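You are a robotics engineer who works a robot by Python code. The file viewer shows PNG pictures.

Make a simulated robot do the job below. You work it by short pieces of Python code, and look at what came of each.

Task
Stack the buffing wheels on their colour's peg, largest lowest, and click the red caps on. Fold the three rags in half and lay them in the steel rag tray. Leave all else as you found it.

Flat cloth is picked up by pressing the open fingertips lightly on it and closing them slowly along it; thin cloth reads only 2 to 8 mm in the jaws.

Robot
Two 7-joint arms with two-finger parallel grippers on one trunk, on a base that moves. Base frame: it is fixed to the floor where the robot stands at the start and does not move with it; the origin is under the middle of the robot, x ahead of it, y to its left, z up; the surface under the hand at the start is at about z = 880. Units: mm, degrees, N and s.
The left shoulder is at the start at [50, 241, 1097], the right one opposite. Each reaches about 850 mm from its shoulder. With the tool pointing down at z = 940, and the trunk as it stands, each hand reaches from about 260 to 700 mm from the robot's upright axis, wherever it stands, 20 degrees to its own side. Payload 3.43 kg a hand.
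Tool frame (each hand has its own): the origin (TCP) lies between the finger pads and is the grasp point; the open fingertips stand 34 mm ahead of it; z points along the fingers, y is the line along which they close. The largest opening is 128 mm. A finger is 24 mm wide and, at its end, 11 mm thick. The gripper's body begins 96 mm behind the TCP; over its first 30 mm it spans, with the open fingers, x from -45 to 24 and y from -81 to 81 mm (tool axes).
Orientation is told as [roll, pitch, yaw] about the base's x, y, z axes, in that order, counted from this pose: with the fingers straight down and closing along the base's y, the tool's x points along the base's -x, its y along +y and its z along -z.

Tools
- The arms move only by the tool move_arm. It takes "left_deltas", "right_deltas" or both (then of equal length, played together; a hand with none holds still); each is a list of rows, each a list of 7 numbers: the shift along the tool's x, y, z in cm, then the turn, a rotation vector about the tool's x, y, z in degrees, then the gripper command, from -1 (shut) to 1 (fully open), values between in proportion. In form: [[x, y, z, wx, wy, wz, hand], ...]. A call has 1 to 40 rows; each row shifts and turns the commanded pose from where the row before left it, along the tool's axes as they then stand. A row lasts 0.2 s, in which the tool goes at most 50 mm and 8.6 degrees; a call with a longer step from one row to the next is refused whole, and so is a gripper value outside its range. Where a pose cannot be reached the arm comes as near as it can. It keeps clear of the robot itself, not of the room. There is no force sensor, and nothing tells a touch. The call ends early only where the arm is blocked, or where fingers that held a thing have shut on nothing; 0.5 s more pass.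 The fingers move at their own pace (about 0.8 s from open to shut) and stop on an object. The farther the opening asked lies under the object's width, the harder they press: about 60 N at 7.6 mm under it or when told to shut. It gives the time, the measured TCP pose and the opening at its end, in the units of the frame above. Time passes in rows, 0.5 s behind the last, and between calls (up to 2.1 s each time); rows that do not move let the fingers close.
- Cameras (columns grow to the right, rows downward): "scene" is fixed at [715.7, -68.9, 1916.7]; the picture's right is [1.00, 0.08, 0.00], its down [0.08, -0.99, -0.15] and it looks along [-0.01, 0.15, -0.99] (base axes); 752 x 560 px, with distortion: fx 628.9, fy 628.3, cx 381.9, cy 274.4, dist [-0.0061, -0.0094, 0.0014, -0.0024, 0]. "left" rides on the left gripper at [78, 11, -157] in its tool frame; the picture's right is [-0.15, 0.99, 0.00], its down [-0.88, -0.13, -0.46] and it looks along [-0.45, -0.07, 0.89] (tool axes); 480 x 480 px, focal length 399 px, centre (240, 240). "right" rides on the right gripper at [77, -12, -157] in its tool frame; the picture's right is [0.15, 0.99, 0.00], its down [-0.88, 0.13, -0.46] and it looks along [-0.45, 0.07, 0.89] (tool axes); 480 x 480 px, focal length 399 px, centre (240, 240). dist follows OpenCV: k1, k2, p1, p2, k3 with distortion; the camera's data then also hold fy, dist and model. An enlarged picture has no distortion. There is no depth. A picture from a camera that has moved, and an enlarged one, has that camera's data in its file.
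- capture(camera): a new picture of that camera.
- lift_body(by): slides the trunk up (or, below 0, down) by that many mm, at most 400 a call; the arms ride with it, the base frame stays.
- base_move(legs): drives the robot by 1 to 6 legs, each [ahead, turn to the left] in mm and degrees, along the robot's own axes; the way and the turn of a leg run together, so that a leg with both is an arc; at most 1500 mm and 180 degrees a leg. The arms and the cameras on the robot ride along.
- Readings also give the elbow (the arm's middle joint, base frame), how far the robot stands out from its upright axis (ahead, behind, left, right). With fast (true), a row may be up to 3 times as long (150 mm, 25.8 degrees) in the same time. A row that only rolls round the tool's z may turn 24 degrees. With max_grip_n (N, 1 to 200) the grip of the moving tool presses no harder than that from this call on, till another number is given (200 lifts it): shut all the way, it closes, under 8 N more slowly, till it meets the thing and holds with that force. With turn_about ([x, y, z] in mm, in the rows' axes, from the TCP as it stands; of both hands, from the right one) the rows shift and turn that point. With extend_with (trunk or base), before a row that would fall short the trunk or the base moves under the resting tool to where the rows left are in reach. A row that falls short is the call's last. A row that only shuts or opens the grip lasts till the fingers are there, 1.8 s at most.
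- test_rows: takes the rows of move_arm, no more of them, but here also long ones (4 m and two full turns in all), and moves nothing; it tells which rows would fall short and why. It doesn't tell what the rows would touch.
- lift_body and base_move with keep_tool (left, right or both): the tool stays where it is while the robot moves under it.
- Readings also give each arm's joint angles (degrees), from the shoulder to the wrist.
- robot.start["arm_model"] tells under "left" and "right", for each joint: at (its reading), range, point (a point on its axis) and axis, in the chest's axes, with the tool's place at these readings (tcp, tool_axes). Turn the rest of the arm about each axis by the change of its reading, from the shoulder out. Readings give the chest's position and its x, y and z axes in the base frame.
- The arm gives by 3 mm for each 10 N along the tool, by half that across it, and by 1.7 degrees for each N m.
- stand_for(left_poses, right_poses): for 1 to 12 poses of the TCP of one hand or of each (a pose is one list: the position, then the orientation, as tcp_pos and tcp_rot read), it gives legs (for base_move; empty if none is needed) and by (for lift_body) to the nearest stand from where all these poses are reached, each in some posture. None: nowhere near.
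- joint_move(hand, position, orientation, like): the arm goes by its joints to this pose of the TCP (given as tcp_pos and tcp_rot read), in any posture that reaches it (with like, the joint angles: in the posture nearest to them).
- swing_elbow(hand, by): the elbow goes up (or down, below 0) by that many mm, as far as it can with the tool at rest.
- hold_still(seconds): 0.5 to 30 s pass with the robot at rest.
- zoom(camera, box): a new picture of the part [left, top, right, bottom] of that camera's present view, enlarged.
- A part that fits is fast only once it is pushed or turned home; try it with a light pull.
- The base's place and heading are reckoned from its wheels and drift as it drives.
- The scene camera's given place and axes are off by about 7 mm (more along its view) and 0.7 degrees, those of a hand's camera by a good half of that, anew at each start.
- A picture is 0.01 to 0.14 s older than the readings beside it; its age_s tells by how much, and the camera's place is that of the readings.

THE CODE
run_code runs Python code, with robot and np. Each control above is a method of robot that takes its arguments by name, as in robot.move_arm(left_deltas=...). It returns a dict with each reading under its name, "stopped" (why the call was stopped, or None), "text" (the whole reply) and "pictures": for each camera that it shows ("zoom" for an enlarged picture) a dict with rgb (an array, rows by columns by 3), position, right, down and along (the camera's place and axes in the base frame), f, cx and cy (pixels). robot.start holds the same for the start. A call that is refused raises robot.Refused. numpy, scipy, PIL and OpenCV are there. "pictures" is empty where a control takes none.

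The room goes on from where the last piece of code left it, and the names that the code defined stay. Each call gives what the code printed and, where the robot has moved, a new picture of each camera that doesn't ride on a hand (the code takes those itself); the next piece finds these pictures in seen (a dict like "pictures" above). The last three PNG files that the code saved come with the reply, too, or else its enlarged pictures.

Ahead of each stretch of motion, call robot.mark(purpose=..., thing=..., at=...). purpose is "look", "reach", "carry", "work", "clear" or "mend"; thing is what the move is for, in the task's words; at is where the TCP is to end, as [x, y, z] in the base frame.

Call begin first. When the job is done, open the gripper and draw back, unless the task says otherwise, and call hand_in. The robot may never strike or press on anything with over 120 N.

Request:
begin()

```text
The code runs in /workdir/runs/start0.
clock: 0.0
left_tcp_pos: [439.6, 184.2, 1064.0]
left_tcp_rot: [-0.2, 0.0, 0.0]
left_grip_width: 128.0
left_joint angles: [127.6, 38.1, -103.9, 94.6, 120.0, -97.7, 55.0]
left_elbow: [256.0, 417.0, 1249.0]
right_tcp_pos: [507.3, -262.9, 1039.2]
right_tcp_rot: [0.0, 0.1, 0.1]
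right_grip_width: 128.0
right_joint angles: [123.5, 40.4, -109.4, 80.4, -65.8, 97.5, -142.9]
right_elbow: [261.0, -428.0, 1228.0]
trunk travel left (down, up): [-268.0, 133.0]
robot x, y, heading: [-2.0, -2.6, -0.1]
stands out: [560.0, 280.0, 480.0, 500.0]
chest position: [-0.0, -0.0, 1096.8]
chest axes: [[1.0, 0.0, 0.0], [0.0, 1.0, 0.0], [0.0, 0.0, 1.0]]
at 0 s; pictures: scene
```

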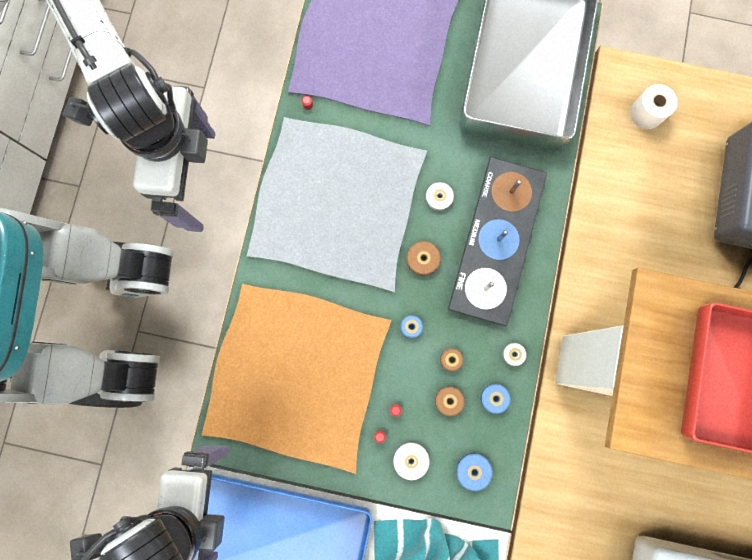

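```python
import numpy as np, cv2
from PIL import Image
print(robot.start.keys())
print({k:v for k,v in robot.start.items() if k not in('pictures',)})
sc=robot.start['pictures']['scene']
print({k:v for k,v in sc.items() if k!='rgb'})
L=robot.capture(camera='left'); R=robot.capture(camera='right')
print(L['text'])
for n,p in (('left',L),('right',R)):
    pp=p['pictures'][n]
    print({k:v for k,v in pp.items() if k!='rgb'})
    Image.fromarray(pp['rgb']).resize((960,960),Image.LANCZOS).save(n+'.png')
```

```text
dict_keys(['stopped', 'text', 'clock', 'left_tcp_pos', 'left_tcp_rot', 'left_grip_width', 'left_joint angles', 'left_elbow', 'right_tcp_pos', 'right_tcp_rot', 'right_grip_width', 'right_joint angles', 'right_elbow', 'trunk travel left (down, up)', 'robot x, y, heading', 'stands out', 'chest position', 'chest axes', 'pictures', 'arm_model'])
{'stopped': None, 'text': 'clock: 0.0\nleft_tcp_pos: [439.6, 184.2, 1064.0]\nleft_tcp_rot: [-0.2, 0.0, 0.0]\nleft_grip_width: 128.0\nleft_joint angles: [127.6, 38.1, -103.9, 94.6, 120.0, -97.7, 55.0]\nleft_elbow: [256.0, 417.0, 1249.0]\nright_tcp_pos: [507.3, -262.9, 1039.2]\nright_tcp_rot: [0.0, 0.1, 0.1]\nright_grip_width: 128.0\nright_joint angles: [123.5, 40.4, -109.4, 80.4, -65.8, 97.5, -142.9]\nright_elbow: [261.0, -428.0, 1228.0]\ntrunk travel left (down, up): [-268.0, 133.0]\nrobot x, y, heading: [-2.0, -2.6, -0.1]\nstands out: [560.0, 280.0, 480.0, 500.0]\nchest position: [-0.0, -0.0, 1096.8]\nchest axes: [[1.0, 0.0, 0.0], [0.0, 1.0, 0.0], [0.0, 0.0, 1.0]]', 'clock': 0.0, 'left_tcp_pos': [439.6, 184.2, 1064.0], 'left_tcp_rot': [-0.2, 0.0, 0.0], 'left_grip_width': 128.0, 'left_joint angles': [127.6, 38.1, -103.9, 94.6, 120.0, -97.7, 55.0], 'left_elbow': [256.0, 417.0, 1249.0], 'right_tcp_pos': [507.3, -262.9, 1039.2],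 'right_tcp_rot': [0.0, 0.1, 0.1], 'right_grip_width': 128.0, 'right_joint angles': [123.5, 40.4, -109.4, 80.4, -65.8, 97.5, -142.9], 'right_elbow': [261.0, -428.0, 1228.0], 'trunk travel left (down, up)': [-268.0, 133.0], 'robot x, y, heading': [-2.0, -2.6, -0.1], 'stands out': [560.0, 280.0, 480.0, 500.0], 'chest position': [-0.0, -0.0, 1096.8], 'chest axes': [[1.0, 0.0, 0.0], [0.0, 1.0, 0.0], [0.0, 0.0, 1.0]], 'arm_model': {'left': {'at': [127.62, 38.11, -103.88, 94.63, 119.96, -97.71, 55.01], 'range': [[-66.0, 170.0], [-23.0, 147.0], [-147.0, 147.0], [2.0, 144.0], [-164.0, 164.0], [-115.0, 115.0], [-172.0, 172.0]], 'point': [[50.0, 176.8, 0.0], [50.0, 241.2, 0.0], [108.0, 298.6, 44.7], [255.6, 417.2, 152.4], [323.6, 350.4, 175.4], [439.7, 185.0, 203.2], [439.6, 184.8, 148.2]], 'axis': [[0.0, -1.0, 0.0], [-0.6104, 0.0, 0.7921], [-0.6232, -0.6172, -0.4803], [0.4753, 0.1887, -0.8593], [-0.5688, 0.8111, -0.1365], [-0.8189, -0.5739, 0.0021], [0.0004, 0.0031, 1.0]], 'slides': [False, False, False, False, False, False, False], 'tcp': [439.6, 184.2, -32.8], 'tool_axes': [[-1.0, -0.0005, 0.0004], [-0.0005, 1.0, -0.0031], [-0.0004, -0.0031, -1.0]]}, 'right': {'at': [123.49, 40.41, -109.41, 80.38, -65.84, 97.54, -142.87], 'range': [[-66.0, 170.0], [-23.0, 147.0], [-147.0, 147.0], [2.0, 144.0], [-164.0, 164.0], [-115.0, 115.0], [-172.0, 172.0]], 'point': [[50.0, -176.7, 0.0], [50.0, -241.1, 0.0], [109.1, -301.4, 39.1], [260.7, -427.8, 131.4], [346.7, -385.4, 152.0], [507.8, -263.0, 178.4], [507.7, -263.0, 123.4]], 'axis': [[0.0, -1.0, 0.0], [0.5518, 0.0, -0.834], [0.635, -0.6483, 0.4201], [-0.3408, 0.253, 0.9055], [0.7897, 0.5997, 0.1297], [-0.605, 0.7963, 0.0018], [-0.0024, 0.0004, -1.0]], 'slides': [False, False, False, False, False, False, False], 'tcp': [507.3, -262.9, -57.6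], 'tool_axes': [[-1.0, -0.0017, 0.0024], [-0.0017, 1.0, 0.0004], [-0.0024, 0.0004, -1.0]]}}}
{'position': array([ 715.7,  -68.9, 1916.7]), 'right': array([0.9968, 0.0795, 0.    ]), 'down': array([ 0.0787, -0.9862, -0.1459]), 'along': array([-0.0116,  0.1454, -0.9893]), 'f': 628.9, 'cx': 381.9, 'cy': 274.4, 'fy': 628.3, 'dist': array([-0.0061, -0.0094,  0.0014, -0.0024,  0.    ]), 'model': 'radial', 'age_s': 0.124}
taken
{'position': array([ 362.4,  197. , 1221.6]), 'right': array([ 0.1463,  0.9892, -0.0036]), 'down': array([ 0.8812, -0.1287,  0.455 ]), 'along': array([ 0.4496, -0.0697, -0.8905]), 'f': 399.2, 'cx': 240.0, 'cy': 240.0, 'age_s': 0.137}
{'position': array([ 429.2, -274.3, 1197.6]), 'right': array([-1.478e-01,  9.890e-01,  6.000e-04]), 'down': array([0.8818, 0.1315, 0.4529]), 'along': array([ 0.4478,  0.0675, -0.8916]), 'f': 399.2, 'cx': 240.0, 'cy': 240.0, 'age_s': 0.125}
at 0 s; pictures: left.png, right.png
```

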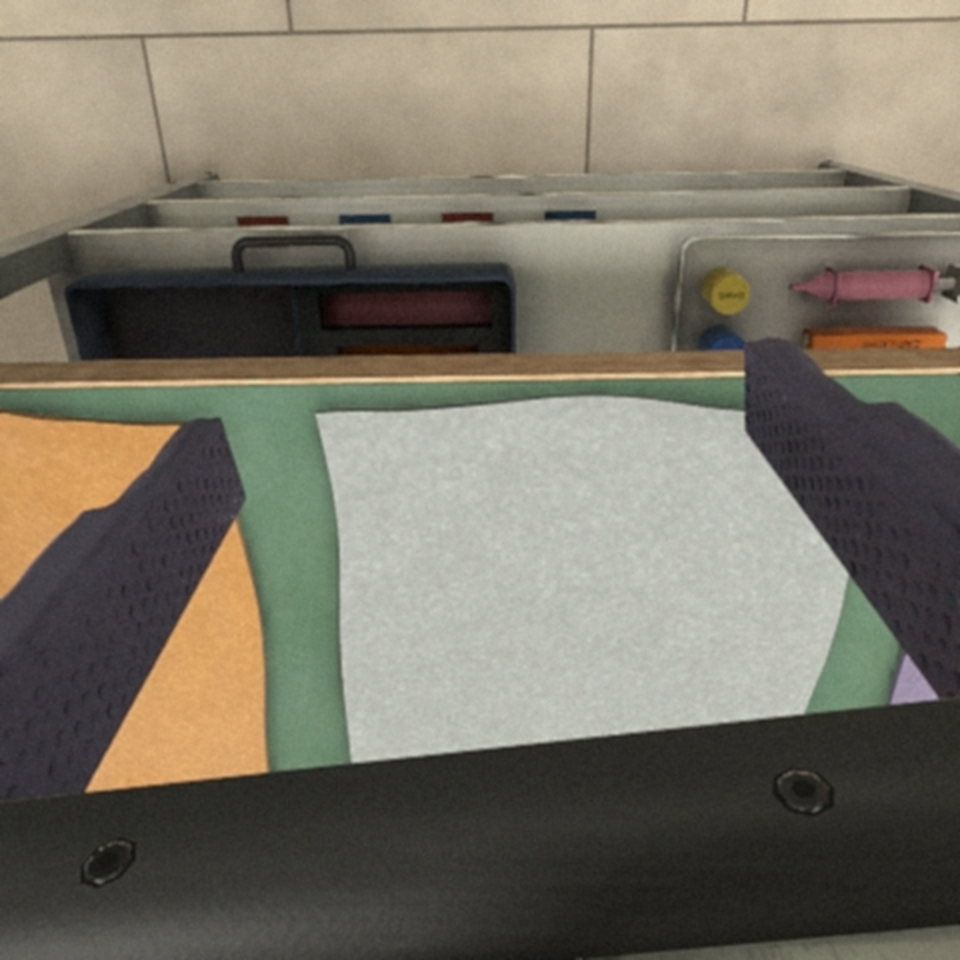

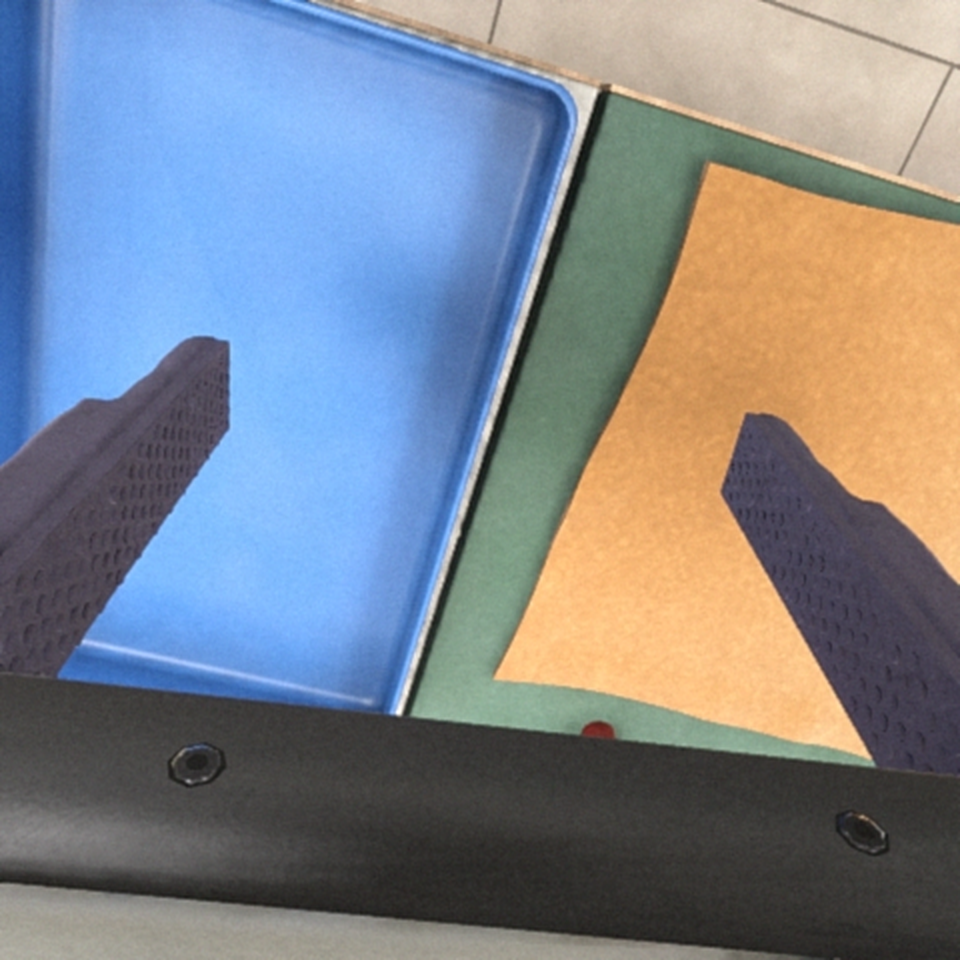

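```python
Z={}
for n,b in (('pegs',[420,150,600,330]),('wheels',[360,310,540,490]),('mid',[380,160,500,280])):
    z=robot.zoom(camera='scene',box=b)['pictures']['zoom']; Z[n]=z
    print(n,z['rgb'].shape,{k:v for k,v in z.items() if k!='rgb'})
    Image.fromarray(z['rgb']).save(n+'.png')
```

```text
pegs (561, 752, 3) {'position': array([ 715.7,  -68.9, 1916.7]), 'right': array([0.9968, 0.0795, 0.    ]), 'down': array([ 0.0787, -0.9862, -0.1459]), 'along': array([-0.0116,  0.1454, -0.9893]), 'f': 1951.2, 'cx': -23.1, 'cy': 388.1, 'age_s': 0.124}
wheels (561, 752, 3) {'position': array([ 715.7,  -68.9, 1916.7]), 'right': array([0.9968, 0.0795, 0.    ]), 'down': array([ 0.0787, -0.9862, -0.1459]), 'along': array([-0.0116,  0.1454, -0.9893]), 'f': 1954.7, 'cx': 163.4, 'cy': -110.8, 'age_s': 0.124}
mid (561, 752, 3) {'position': array([ 715.7,  -68.9, 1916.7]), 'right': array([0.9968, 0.0795, 0.    ]), 'down': array([ 0.0787, -0.9862, -0.1459]), 'along': array([-0.0116,  0.1454, -0.9893]), 'f': 2930.8, 'cx': 104.3, 'cy': 534.7, 'age_s': 0.124}
at 0 s; pictures: pegs.png, wheels.png, mid.png
```

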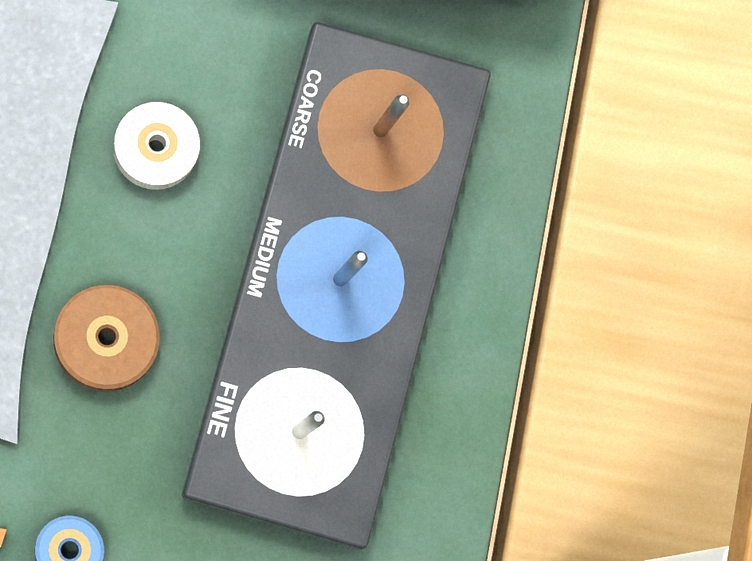

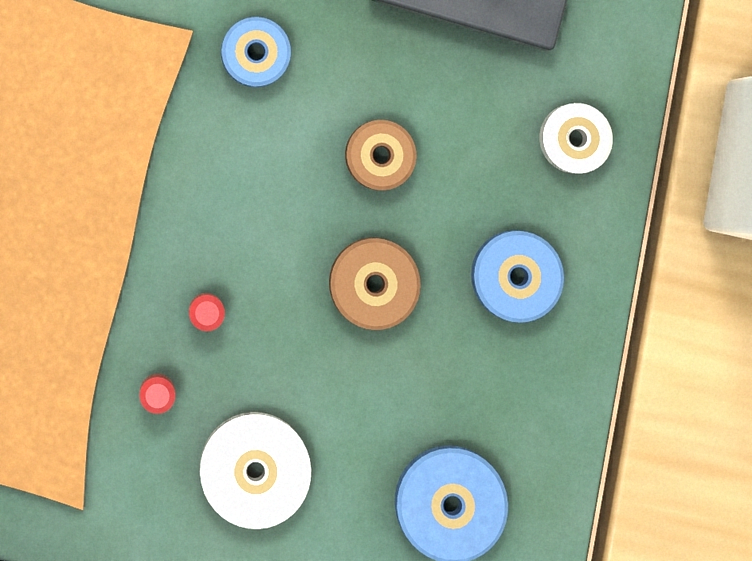

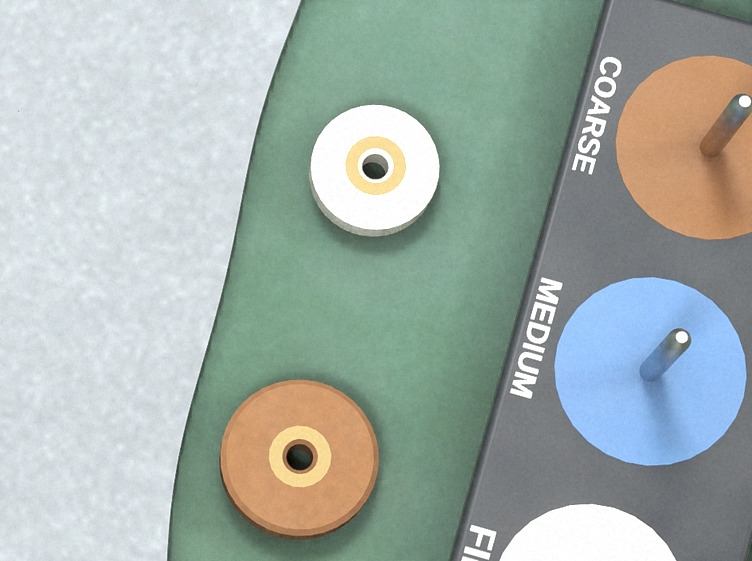

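```python
for n,b in (('tray',[430,0,630,150]),('cap3',[260,60,360,135]),('pegz',[460,165,560,305])):
    z=robot.zoom(camera='scene',box=b)['pictures']['zoom']; Z[n]=z
    print(n,z['rgb'].shape,{k:v for k,v in z.items() if k in('f','cx','cy')})
    Image.fromarray(z['rgb']).save(n+'.png')
```

```text
tray (561, 752, 3) {'f': 2319.3, 'cx': -174.5, 'cy': 1020.6}
cap3 (561, 752, 3) {'f': 4679.0, 'cx': 910.1, 'cy': 1599.8}
pegz (561, 752, 3) {'f': 2509.2, 'cx': -136.7, 'cy': 438.4}
at 0 s; pictures: tray.png, cap3.png, pegz.png
```

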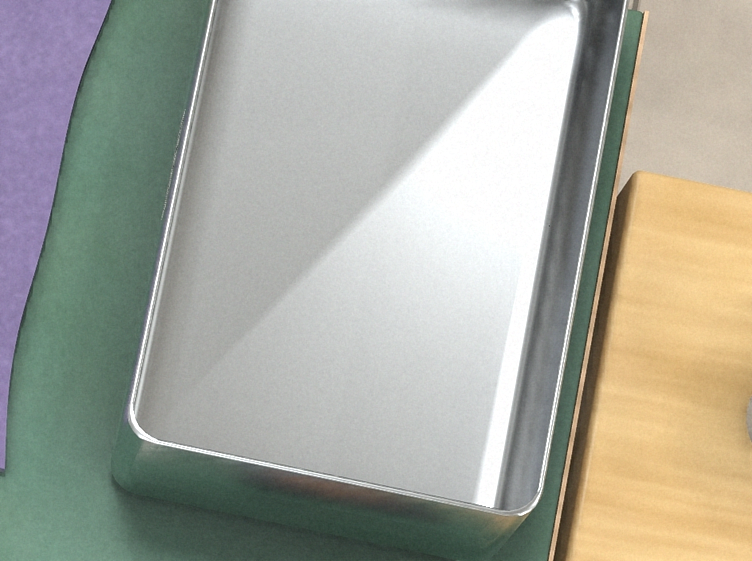

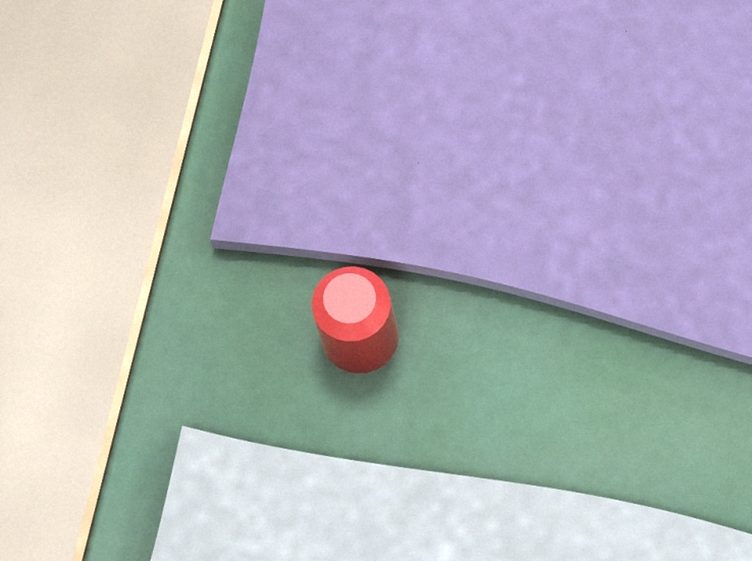

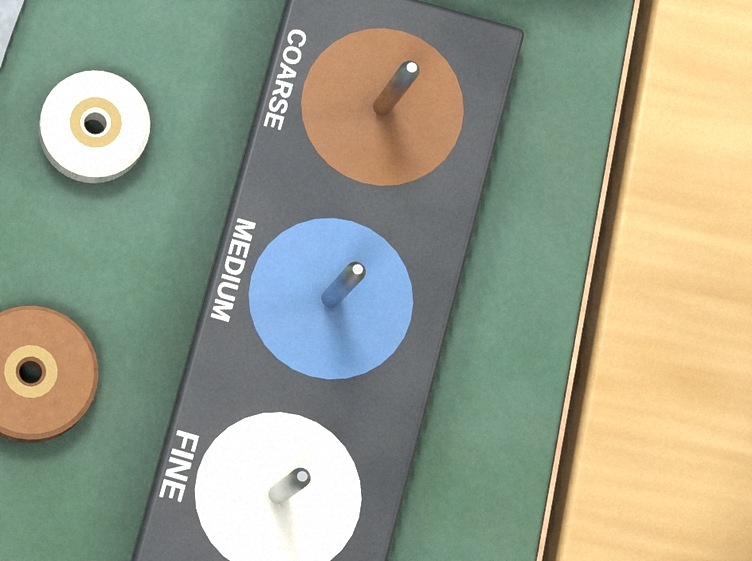

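```python
from scipy.spatial.transform import Rotation as Rot
from scipy.optimize import least_squares
np.set_printoptions(precision=1,suppress=True,linewidth=160)
def ray(p,u,v):
    if 'dist' in p and p.get('dist') is not None:
        K=np.array([[p['f'],0,p['cx']],[0,p.get('fy',p['f']),p['cy']],[0,0,1]])
        x,y=cv2.undistortPoints(np.array([[[u,v]]],float),K,np.array(p['dist'])).ravel()
    else:
        x,y=(u-p['cx'])/p['f'],(v-p['cy'])/p['f']
    d=np.array(p['right'])*x+np.array(p['down'])*y+np.array(p['along'])
    return np.array(p['position'],float),d/np.linalg.norm(d)
def onz(p,u,v,z):
    o,d=ray(p,u,v); return o+d*(z-o[2])/d[2]
def proj(p,X):
    d=np.array(X,float)-p['position']; x=d@p['right']/(d@p['along']); y=d@p['down']/(d@p['along'])
    if 'dist' in p:
        k1,k2,p1,p2,k3=p['dist']; r2=x*x+y*y; s=1+k1*r2+k2*r2*r2
        x,y=x*s+2*p1*x*y+p2*(r2+2*x*x), y*s+p1*(r2+2*y*y)+2*p2*x*y
    return np.array([p['cx']+p['f']*x,p['cy']+p.get('fy',p['f'])*y])
def tri(obs):
    A=np.zeros((3,3));b=np.zeros(3);rs=[]
    for p,u,v in obs:
        o,d=ray(p,u,v);M=np.eye(3)-np.outer(d,d);A+=M;b+=M@o;rs.append((M,o))
    X=np.linalg.solve(A,b);return X,[np.linalg.norm(M@(X-o)) for M,o in rs]
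L0=L['pictures']['left'];R0=R['pictures']['right']
pts=dict(or_nl=(242,284),or_fl=(391,320),or_fr=(356,473),or_nr=(202,434),gr_nl=(284,117),gr_fl=(427,150),gr_fr=(395,292),gr_nr=(247,255),pu_nr=(289,92),pu_fr=(430,124),
 wM=(440,196),brL=(424,258),blS=(412,326),brS=(452,359),wS=(515,354),brM=(450,401),blM=(496,399),wL=(411,461),blL=(475,472),c1=(396,410),c2=(380,437),c3=(307,102),pegBr=(511,192),pegBl=(499,240),pegW=(486,289),
 tray_n=(464,125),tray_f=(570,142),edge1=(303,0),edge2=(190,460),far1=(600,10),far2=(510,530))
for k,(u,v) in pts.items(): print(k,onz(sc,u,v,880))
print(tri([(sc,247,255),(L0,316/2,413/2)]))
print(tri([(sc,202,434),(R0,709/2,163/2)]))
print(tri([(sc,356,473),(R0,496/2,679/2)]))
```

```text
or_nl [473.3  49.  880. ]
or_fl [724.6   8.9 880. ]
or_fr [ 688.1 -238.4  880. ]
or_nr [ 436.7 -197.5  880. ]
gr_nl [512.9 345.  880. ]
gr_fl [763.7 305.3 880. ]
gr_fr [727.6  55.7 880. ]
gr_nr [476.1  98.3 880. ]
pu_nr [516.9 391.3 880. ]
pu_fr [765.7 352.6 880. ]
wM [791.3 225.7 880. ]
brL [771.6 116.8 880. ]
blS [759.8   1.7 880. ]
brS [828.9 -46.8 880. ]
wS [931.4 -30.6 880. ]
brM [ 830.  -114.4  880. ]
blM [ 904.2 -105.3  880. ]
wL [ 774.  -213.1  880. ]
blL [ 877.  -222.1  880. ]
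c1 [ 744.  -135.5  880. ]
c2 [ 721.7 -179.8  880. ]
c3 [549.9 375.5 880. ]
pegBr [911.5 242.5 880. ]
pegBl [895.3 157.5 880. ]
pegW [878.   72.8 880. ]
tray_n [824.5 355.6 880. ]
tray_f [1009.   339.9  880. ]
edge1 [524.2 566.8 880. ]
edge2 [ 422.6 -239.2  880. ]
far1 [1054.8  591.6  880. ]
far2 [ 937.4 -306.   880. ]
(array([482. , 100.2, 892.8]), [np.float64(4.883225294618619), np.float64(4.883225294618623)])
(array([ 444.3, -193.8,  908.7]), [np.float64(0.23403317076124522), np.float64(0.23403317076131078)])
(array([ 687.2, -231.7,  897.5]), [np.float64(4.068508311950887), np.float64(4.068508311950901)])
at 0 s; pictures: none, as the robot has not moved
```

```python
for n,b in (('legs',[0,190,280,430]),('whole',[0,0,752,560])):
    z=robot.zoom(camera='scene',box=b)['pictures']['zoom']; Z[n]=z
    Image.fromarray(z['rgb']).save(n+'.png')
for z in (0,100,200,300,400,500,600):
    print(z,onz(sc,172,271,z),onz(sc,159,381,z),onz(sc,40,290,z+500))
print(robot.stand_for(left_poses=[[911,242,960,0,0,0],[878,72,960,0,0,0],[771,116,900,0,0,0]]))
print(robot.stand_for(right_poses=[[911,242,960,0,0,0],[878,72,960,0,0,0],[877,-222,900,0,0,0]]))
```

```text
0 [ 48.3 172.3   0. ] [  52.5 -162.8    0. ] [-70.3  42.6 500. ]
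100 [ 83.1 159.7 100. ] [  87.1 -157.9  100. ] [-14.8  34.8 600. ]
200 [117.9 147.1 200. ] [ 121.7 -153.   200. ] [ 40.7  26.9 700. ]
300 [152.8 134.6 300. ] [ 156.3 -148.1  300. ] [ 96.1  19.  800. ]
400 [187.6 122.  400. ] [ 190.9 -143.2  400. ] [151.6  11.1 900. ]
500 [222.4 109.4 500. ] [ 225.5 -138.3  500. ] [ 207.1    3.3 1000. ]
600 [257.2  96.8 600. ] [ 260.1 -133.4  600. ] [ 262.6   -4.6 1100. ]
{'stopped': None, 'text': 'legs: [[0.0, 26.6], [167.7, 0.0], [0.0, -86.6]]\nby: 100.0', 'legs': [[0.0, 26.6], [167.7, 0.0], [0.0, -86.6]], 'by': 100.0, 'pictures': {}}
{'stopped': None, 'text': 'legs: [[0.0, 45.0], [212.1, 0.0], [0.0, 15.0]]\nby: 100.0', 'legs': [[0.0, 45.0], [212.1, 0.0], [0.0, 15.0]], 'by': 100.0, 'pictures': {}}
at 0 s; pictures: scene, legs.png, whole.png
```

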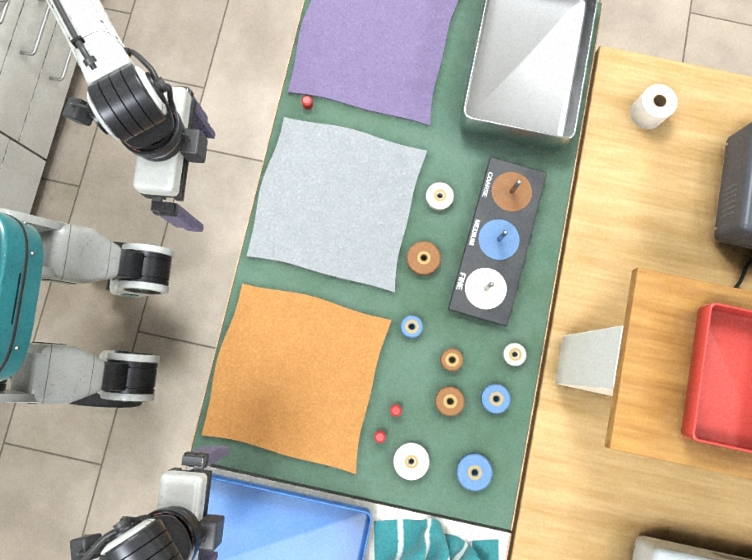

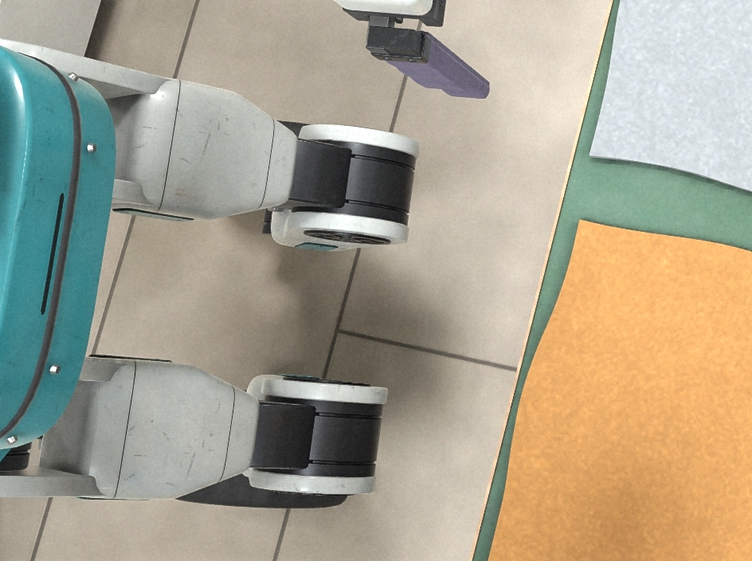

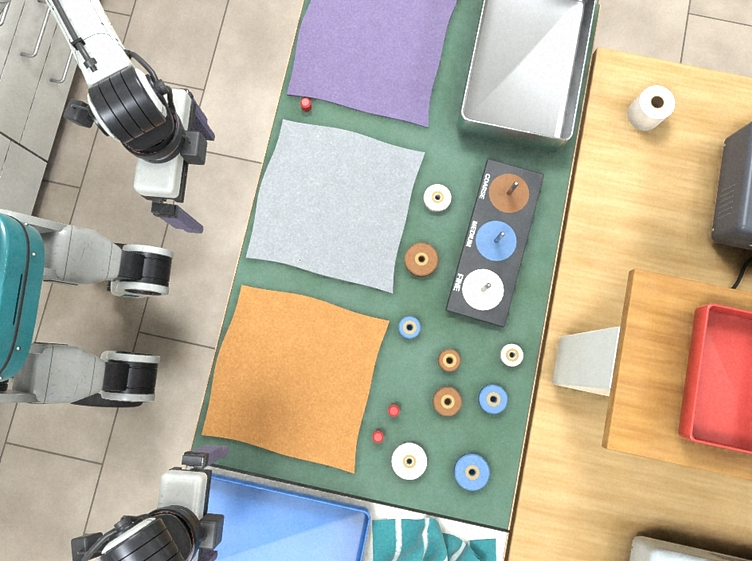

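```python
for z in (870,880,890):
    a=onz(L0,0,389/2,z);b=onz(L0,478,369/2,z);c=onz(R0,612/2,86/2,z);d=onz(R0,959/2,203/2,z)
    print(z,a,b,c,d,np.degrees(np.arctan2(*(b-a)[:2])),np.degrees(np.arctan2(*(d-c)[:2])),np.degrees(np.arctan2(*(b-c)[:2])))
AM=robot.start['arm_model']
def fk(h,q,full=False):
    m=AM[h];R=np.eye(3);t=np.zeros(3);P=[]
    for i in range(7):
        p=np.array(m['point'][i]);ax=np.array(m['axis'][i]);ax=ax/np.linalg.norm(ax)
        P.append(R@p+t)
        Ri=Rot.from_rotvec(ax*np.radians(q[i]-m['at'][i])).as_matrix()
        t=R@(p-Ri@p)+t;R=R@Ri
    pos=R@np.array(m['tcp'])+t;Rt=R@np.array(m['tool_axes']).T
    return (pos,Rt,P) if full else (pos,Rt)
R_DOWN=np.diag([-1.,1,-1])
def rpy2R(r): return Rot.from_euler('xyz',r,degrees=True).as_matrix()@R_DOWN
def R2rpy(R): return Rot.from_matrix(R@R_DOWN).as_euler('xyz',degrees=True)
def ik(h,pos,R,q0=None):
    m=AM[h];q0=np.array(m['at'] if q0 is None else q0,float);lo,hi=np.array(m['range']).T
    def f(q):
        p,Rt=fk(h,q);return np.r_[p-pos,300*Rot.from_matrix(Rt@R.T).as_rotvec(),0.01*(q-q0)]
    s=least_squares(f,np.clip(q0,lo+3.1,hi-3.1),bounds=(lo+3,hi-3));return s.x,np.linalg.norm(s.fun[:6])
TA=np.radians(-7.2);U=np.array([np.cos(TA),np.sin(TA),0]);V=np.array([-np.sin(TA),np.cos(TA),0])
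T={k:np.array([onz(sc,u,v,895)@U+5,onz(sc,u,v,895)@V]) for k,(u,v) in pts.items()}
for k in T:print(k,T[k])
def toolR(yaw,lean):  # lean>0: fingers point forward along the yaw heading
    return rpy2R([0,-lean,yaw])
u0,v0,zc=235,290,1197
for h,ks in (('right',['wL','blL','blM','wS','brM','brS','blS','c1','c2','pegW','pegBl','pegBr']),('left',['brL','wM','c3','pegW','pegBl','pegBr'])):
  for lean in (15,25):
    for k in ks:
        yaw={'right':20,'left':-25}[h] if k.startswith('peg') else 0
        R_=toolR(yaw,lean);tip=np.array([T[k][0]-u0,T[k][1]-v0,(975 if k.startswith('peg') else 888)-zc])
        q,e=ik(h,tip-34*R_[:,2],R_);print(h,lean,k,q,round(e,1))
```

```text
870 [460.1 -46.  870. ] [514.8 394.9 870. ] [ 425.7 -225.5  870. ] [445.8 -82.1 870. ] 7.0743060890065905 7.971478555408614 8.16936073308739
880 [457.3 -39.1 880. ] [510.5 389.2 880. ] [ 425.8 -227.   880. ] [445.3 -87.9 880. ] 7.074306089006589 7.971478555408599 7.8186804300404225
890 [454.5 -32.2 890. ] [506.1 383.6 890. ] [ 425.9 -228.5  890. ] [444.8 -93.8 890. ] 7.07430608900659 7.971478555408611 7.462656486073142
or_nl [472.1 106.7]
or_fl [722.8  98.5]
or_fr [ 717.7 -147.8]
or_nr [ 466.8 -138.9]
gr_nl [474.3 401. ]
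gr_fl [724.4 393.2]
gr_fr [719.9 144.7]
gr_nr [468.8 155.3]
pu_nr [472.4 446.8]
pu_fr [720.5 439.7]
wM [761.2 318.7]
brL [755.4 209.8]
blS [758.1  95.9]
brS [831.7  56.9]
wS [929.9  85.5]
brM [841.1  -9. ]
blM [912.5   9. ]
wL [ 798.5 -112.5]
blL [ 900.4 -108.6]
c1 [759.6 -40.3]
c2 [743.2 -86.4]
c3 [506.7 435.4]
pegBr [876.6 350. ]
pegBl [871.3 264.9]
pegW [864.9 179.9]
tray_n [777.6 449.8]
tray_f [959.9 457.3]
edge1 [458.  619.2]
edge2 [ 458.2 -181.4]
far1 [973.7 709.1]
far2 [ 969.8 -183.1]
right 15 wL [ 104.5   59.2 -119.7   85.7  -87.8   59.9 -154. ] 0.0
right 15 blL [  87.4   40.9  -95.7   51.1  -89.9   68.2 -169. ] 2.1
right 15 blM [  95.8   28.7 -114.5   54.3  -79.2   61.9 -155.4] 0.0
right 15 wS [  94.1   16.9 -114.    45.5  -78.    63.4 -152.1] 0.0
right 15 brM [ 101.4   43.2 -117.3   80.3  -87.5   60.2 -142.9] 0.0
right 15 brS [ 101.3   37.2 -116.5   84.3  -90.2   61.2 -132.2] 0.0
right 15 blS [ 102.7   40.8 -115.4  103.6  -98.7   64.4 -114.9] 0.0
right 15 c1 [ 106.    59.  -119.7  101.5  -95.7   61.6 -136.2] 0.0
right 15 c2 [ 107.7   66.5 -121.1  102.3  -95.4   61.8 -143.2] 0.0
right 15 pegW [ 105.1   20.2 -109.3   68.5  -78.2   69.  -153.6] 0.0
right 15 pegBl [ 103.5    6.  -108.8   56.5  -76.3   70.1 -151.3] 0.0
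right 15 pegBr [ 100.3  -12.3 -109.4   33.5  -72.6   73.2 -155.5] 0.0
right 25 wL [ 104.7   66.6 -120.7   96.6 -100.8   50.9 -144.9] 0.0
right 25 blL [  97.6   48.2 -116.6   67.6  -85.9   49.  -159.3] 0.0
right 25 blM [  97.8   36.6 -116.7   71.3  -92.7   50.9 -141. ] 0.0
right 25 wS [  96.7   25.2 -116.3   65.1  -92.2   52.4 -135.4] 0.0
right 25 brM [ 100.9   49.8 -117.3   92.6 -103.4   53.  -130.5] 0.0
right 25 brS [  99.7   43.1 -115.2   96.2 -107.6   56.6 -119.1] 0.0
right 25 blS [  98.6   45.5 -112.8  113.6 -116.6   64.4 -103.4] 0.0
right 25 c1 [ 103.9   65.7 -119.1  111.4 -111.5   56.1 -126.4] 0.0
right 25 c2 [ 106.4   73.7 -121.3  111.8 -109.6   54.9 -135. ] 0.0
right 25 pegW [ 106.    27.9 -110.    83.4  -89.3   58.9 -142.9] 0.0
right 25 pegBl [ 104.9   14.  -109.6   74.   -88.    59.6 -138.3] 0.0
right 25 pegBr [ 103.5   -1.4 -110.    58.8  -84.2   60.7 -138.5] 0.0
left 15 brL [ 100.8   -6.8 -114.    72.5   93.1  -66.3   79.4] 0.0
left 15 wM [ 101.6   12.7 -113.7   89.6   86.5  -65.5   78.4] 0.0
left 15 c3 [ 124.4   17.6 -133.9  141.    77.8  -52.7  118.6] 45.3
left 15 pegW [ 94.3 -20.  -90.3  23.9  88.3 -78.4  19.4] 3.8
left 15 pegBl [ 102.    -2.4 -108.2   47.   105.8  -71.    22.7] 0.0
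left 15 pegBr [ 103.2   11.5 -108.1   58.9  103.9  -69.8   20.4] 0.0
left 25 brL [ 100.4   -5.4 -113.9   82.8   77.2  -66.5   93.9] 0.0
left 25 wM [  99.3   15.  -112.4   99.5   69.1  -67.5   91.8] 0.0
left 25 c3 [ 114.5    9.7 -128.   141.    66.6  -68.5  134.8] 70.4
left 25 pegW [ 102.8   -8.5 -109.9   52.3   98.8  -60.4   36.7] 0.0
left 25 pegBl [ 104.1    6.8 -109.3   67.2   95.2  -58.9   36.5] 0.0
left 25 pegBr [ 104.6   20.  -109.3   75.6   94.1  -58.1   31.5] 0.0
at 0 s; pictures: none, as the robot has not moved
```

```python
robot.mark(purpose='reach',thing='buffing wheels',at=[507,-263,1139])
r=robot.lift_body(by=100);print(r['text'])
z=robot.zoom(camera='scene',box=[0,190,280,430])['pictures']['zoom'];Z['legs2']=z
Image.fromarray(z['rgb']).save('legs.png')
L1=robot.capture(camera='left')['pictures']['left'];R1=robot.capture(camera='right')['pictures']['right']
S1=robot.capture(camera='scene')['pictures']['scene'];st1=r
Image.fromarray(L1['rgb']).resize((960,960),Image.LANCZOS).save('left.png');Image.fromarray(R1['rgb']).resize((960,960),Image.LANCZOS).save('right.png')
```

```text
clock: 1.8
left_tcp_pos: [440.0, 184.5, 1162.9]
left_tcp_rot: [-0.2, 0.1, 0.0]
left_grip_width: 128.0
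left_joint angles: [127.5, 38.2, -103.9, 94.7, 119.9, -97.7, 55.0]
left_elbow: [256.0, 417.0, 1348.9]
right_tcp_pos: [507.3, -263.3, 1138.2]
right_tcp_rot: [0.0, 0.2, 0.1]
right_grip_width: 128.0
right_joint angles: [123.4, 40.5, -109.3, 80.5, -66.0, 97.5, -142.8]
right_elbow: [261.0, -428.0, 1328.0]
trunk travel left (down, up): [-368.0, 33.0]
robot x, y, heading: [-2.0, -2.6, -0.1]
stands out: [560.0, 280.0, 480.0, 500.0]
chest position: [0.2, 0.0, 1196.9]
chest axes: [[1.0, 0.0, -0.0002], [0.0, 1.0, 0.0], [0.0002, 0.0, 1.0]]
at 2 s; pictures: scene, legs.png, left.png, right.png
```

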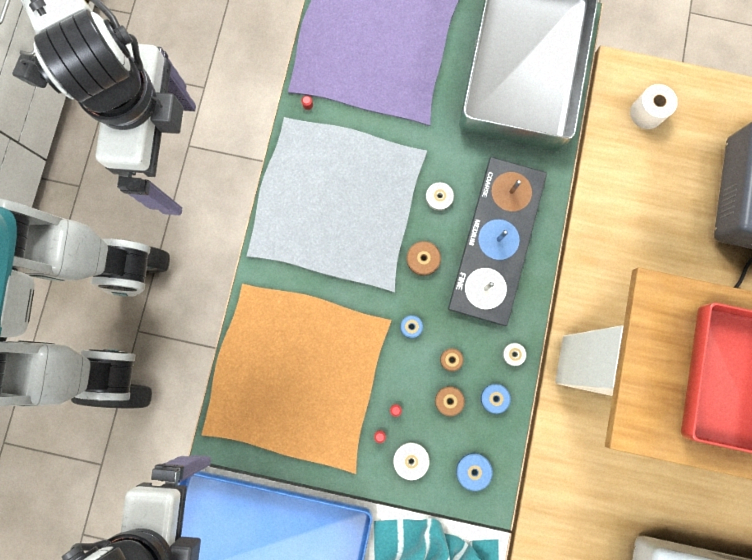

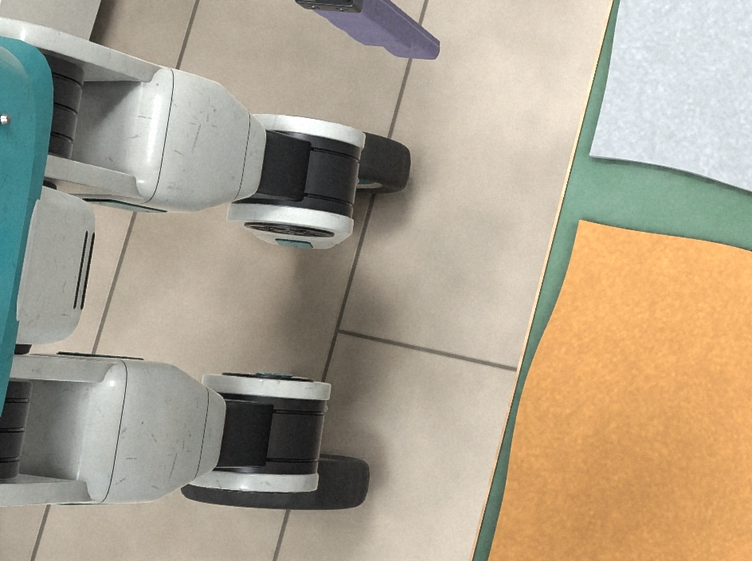

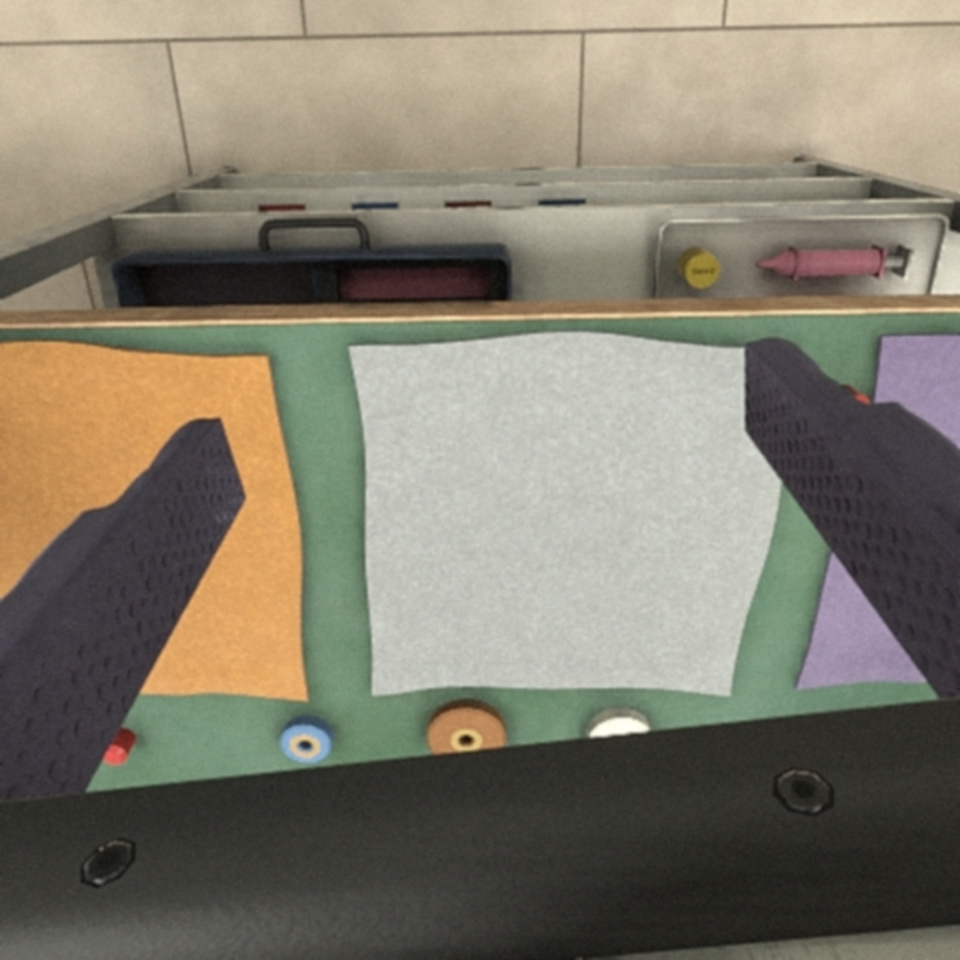

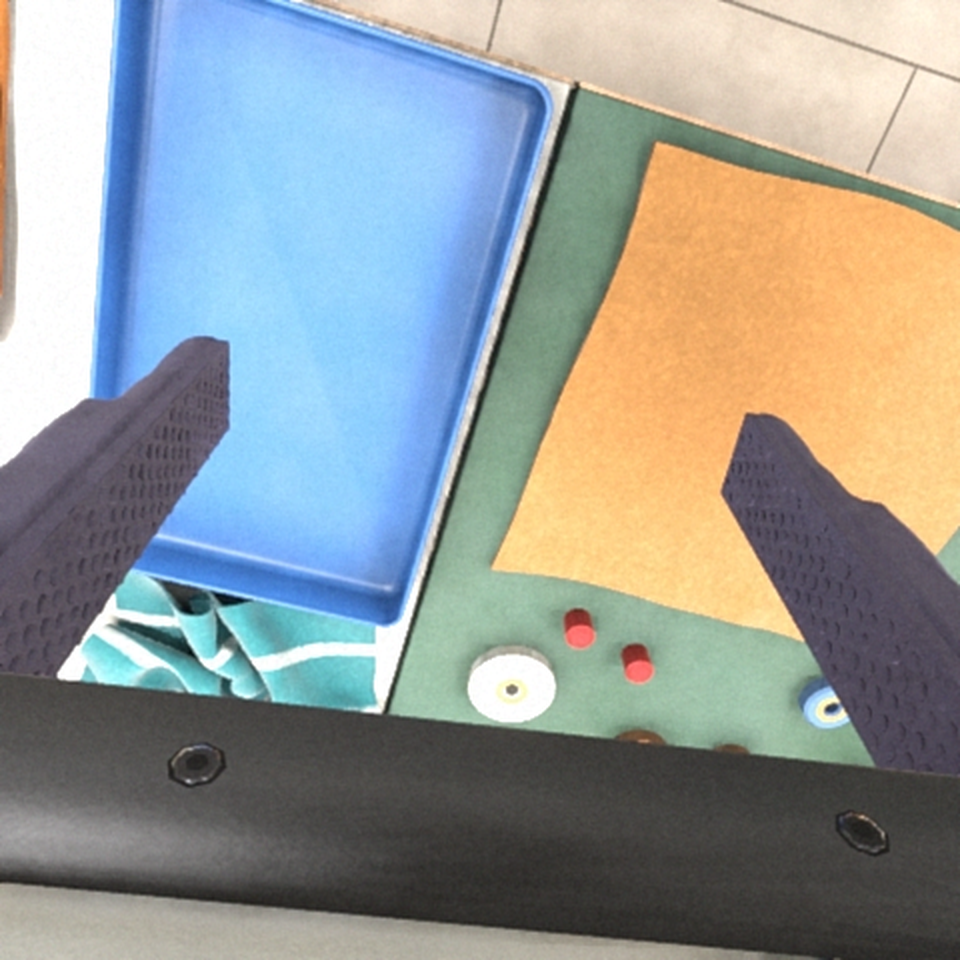

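```python
from scipy import ndimage as ndi
state={'r':st1,'stand':0}
VIEWS=[]
def campic(cam): return robot.capture(camera=cam)['pictures'][cam]
def zoomat(cam,c,half):
    W,H=(752,560) if cam=='scene' else (480,480)
    hx=half*W/H;hy=half
    x0=float(np.clip(c[0]-hx,0,W-2*hx));y0=float(np.clip(c[1]-hy,0,H-2*hy))
    z=robot.zoom(camera=cam,box=[int(round(x0)),int(round(y0)),int(round(x0+2*hx)),int(round(y0+2*hy))])['pictures']['zoom']
    z=dict(z);z['cam']=cam;z['stand']=state['stand']
    if cam!='scene':
        z['tcp']=np.array(state['r'][cam+'_tcp_pos']);z['rot']=np.array(state['r'][cam+'_tcp_rot'])
    return z
def sheet(ims,name,cols=3,size=None):
    ims=[i['rgb'] if isinstance(i,dict) else i for i in ims]
    if size: ims=[cv2.resize(i,(size,int(size*i.shape[0]/i.shape[1])),interpolation=cv2.INTER_AREA if size<i.shape[1] else cv2.INTER_CUBIC) for i in ims]
    h=max(i.shape[0] for i in ims);w=max(i.shape[1] for i in ims);rows=-(-len(ims)//cols)
    S=np.zeros((rows*h,cols*w,3),np.uint8)
    for k,i in enumerate(ims): S[k//cols*h:k//cols*h+i.shape[0],k%cols*w:k%cols*w+i.shape[1]]=i
    Image.fromarray(S).save(name)
SZ={}
for k in ['wL','wM','wS','blL','blM','blS','brL','brM','brS','pegW','pegBl','pegBr','c1','c2','c3']:
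    SZ[k]=zoomat('scene',pts[k],47)
sheet([SZ[k] for k in ('pegW','pegBl','pegBr','c1')],'a.png',2)
LZ={k:zoomat('left',c,40) for k,c in dict(blS=(153,371),brL=(233,370),tipA=(112,228),tipB=(380,192)).items()}
RZ={k:zoomat('right',c,40) for k,c in dict(wL=(256,342),caps=(304,322),tipA=(108,192),tipB=(370,228)).items()}
sheet(list(LZ.values())+list(RZ.values()),'b.png',4)
FZ={k:zoomat('scene',c,47) for k,c in dict(l1=(165,200),l2=(185,95),r1=(195,465)).items()}
sheet(list(FZ.values()),'c.png',2)
print({k:(v['f'],v['cx'],v['cy'],v['rgb'].shape) for k,v in LZ.items()})
```

```text
{'blS': (2395.3, 762.0, -546.0, (480, 480, 3)), 'brL': (2395.3, 282.0, -540.0, (480, 480, 3)), 'tipA': (2395.3, 1008.0, 312.0, (480, 480, 3)), 'tipB': (2395.3, -600.0, 528.0, (480, 480, 3))}
at 2 s; pictures: a.png, b.png, c.png
```

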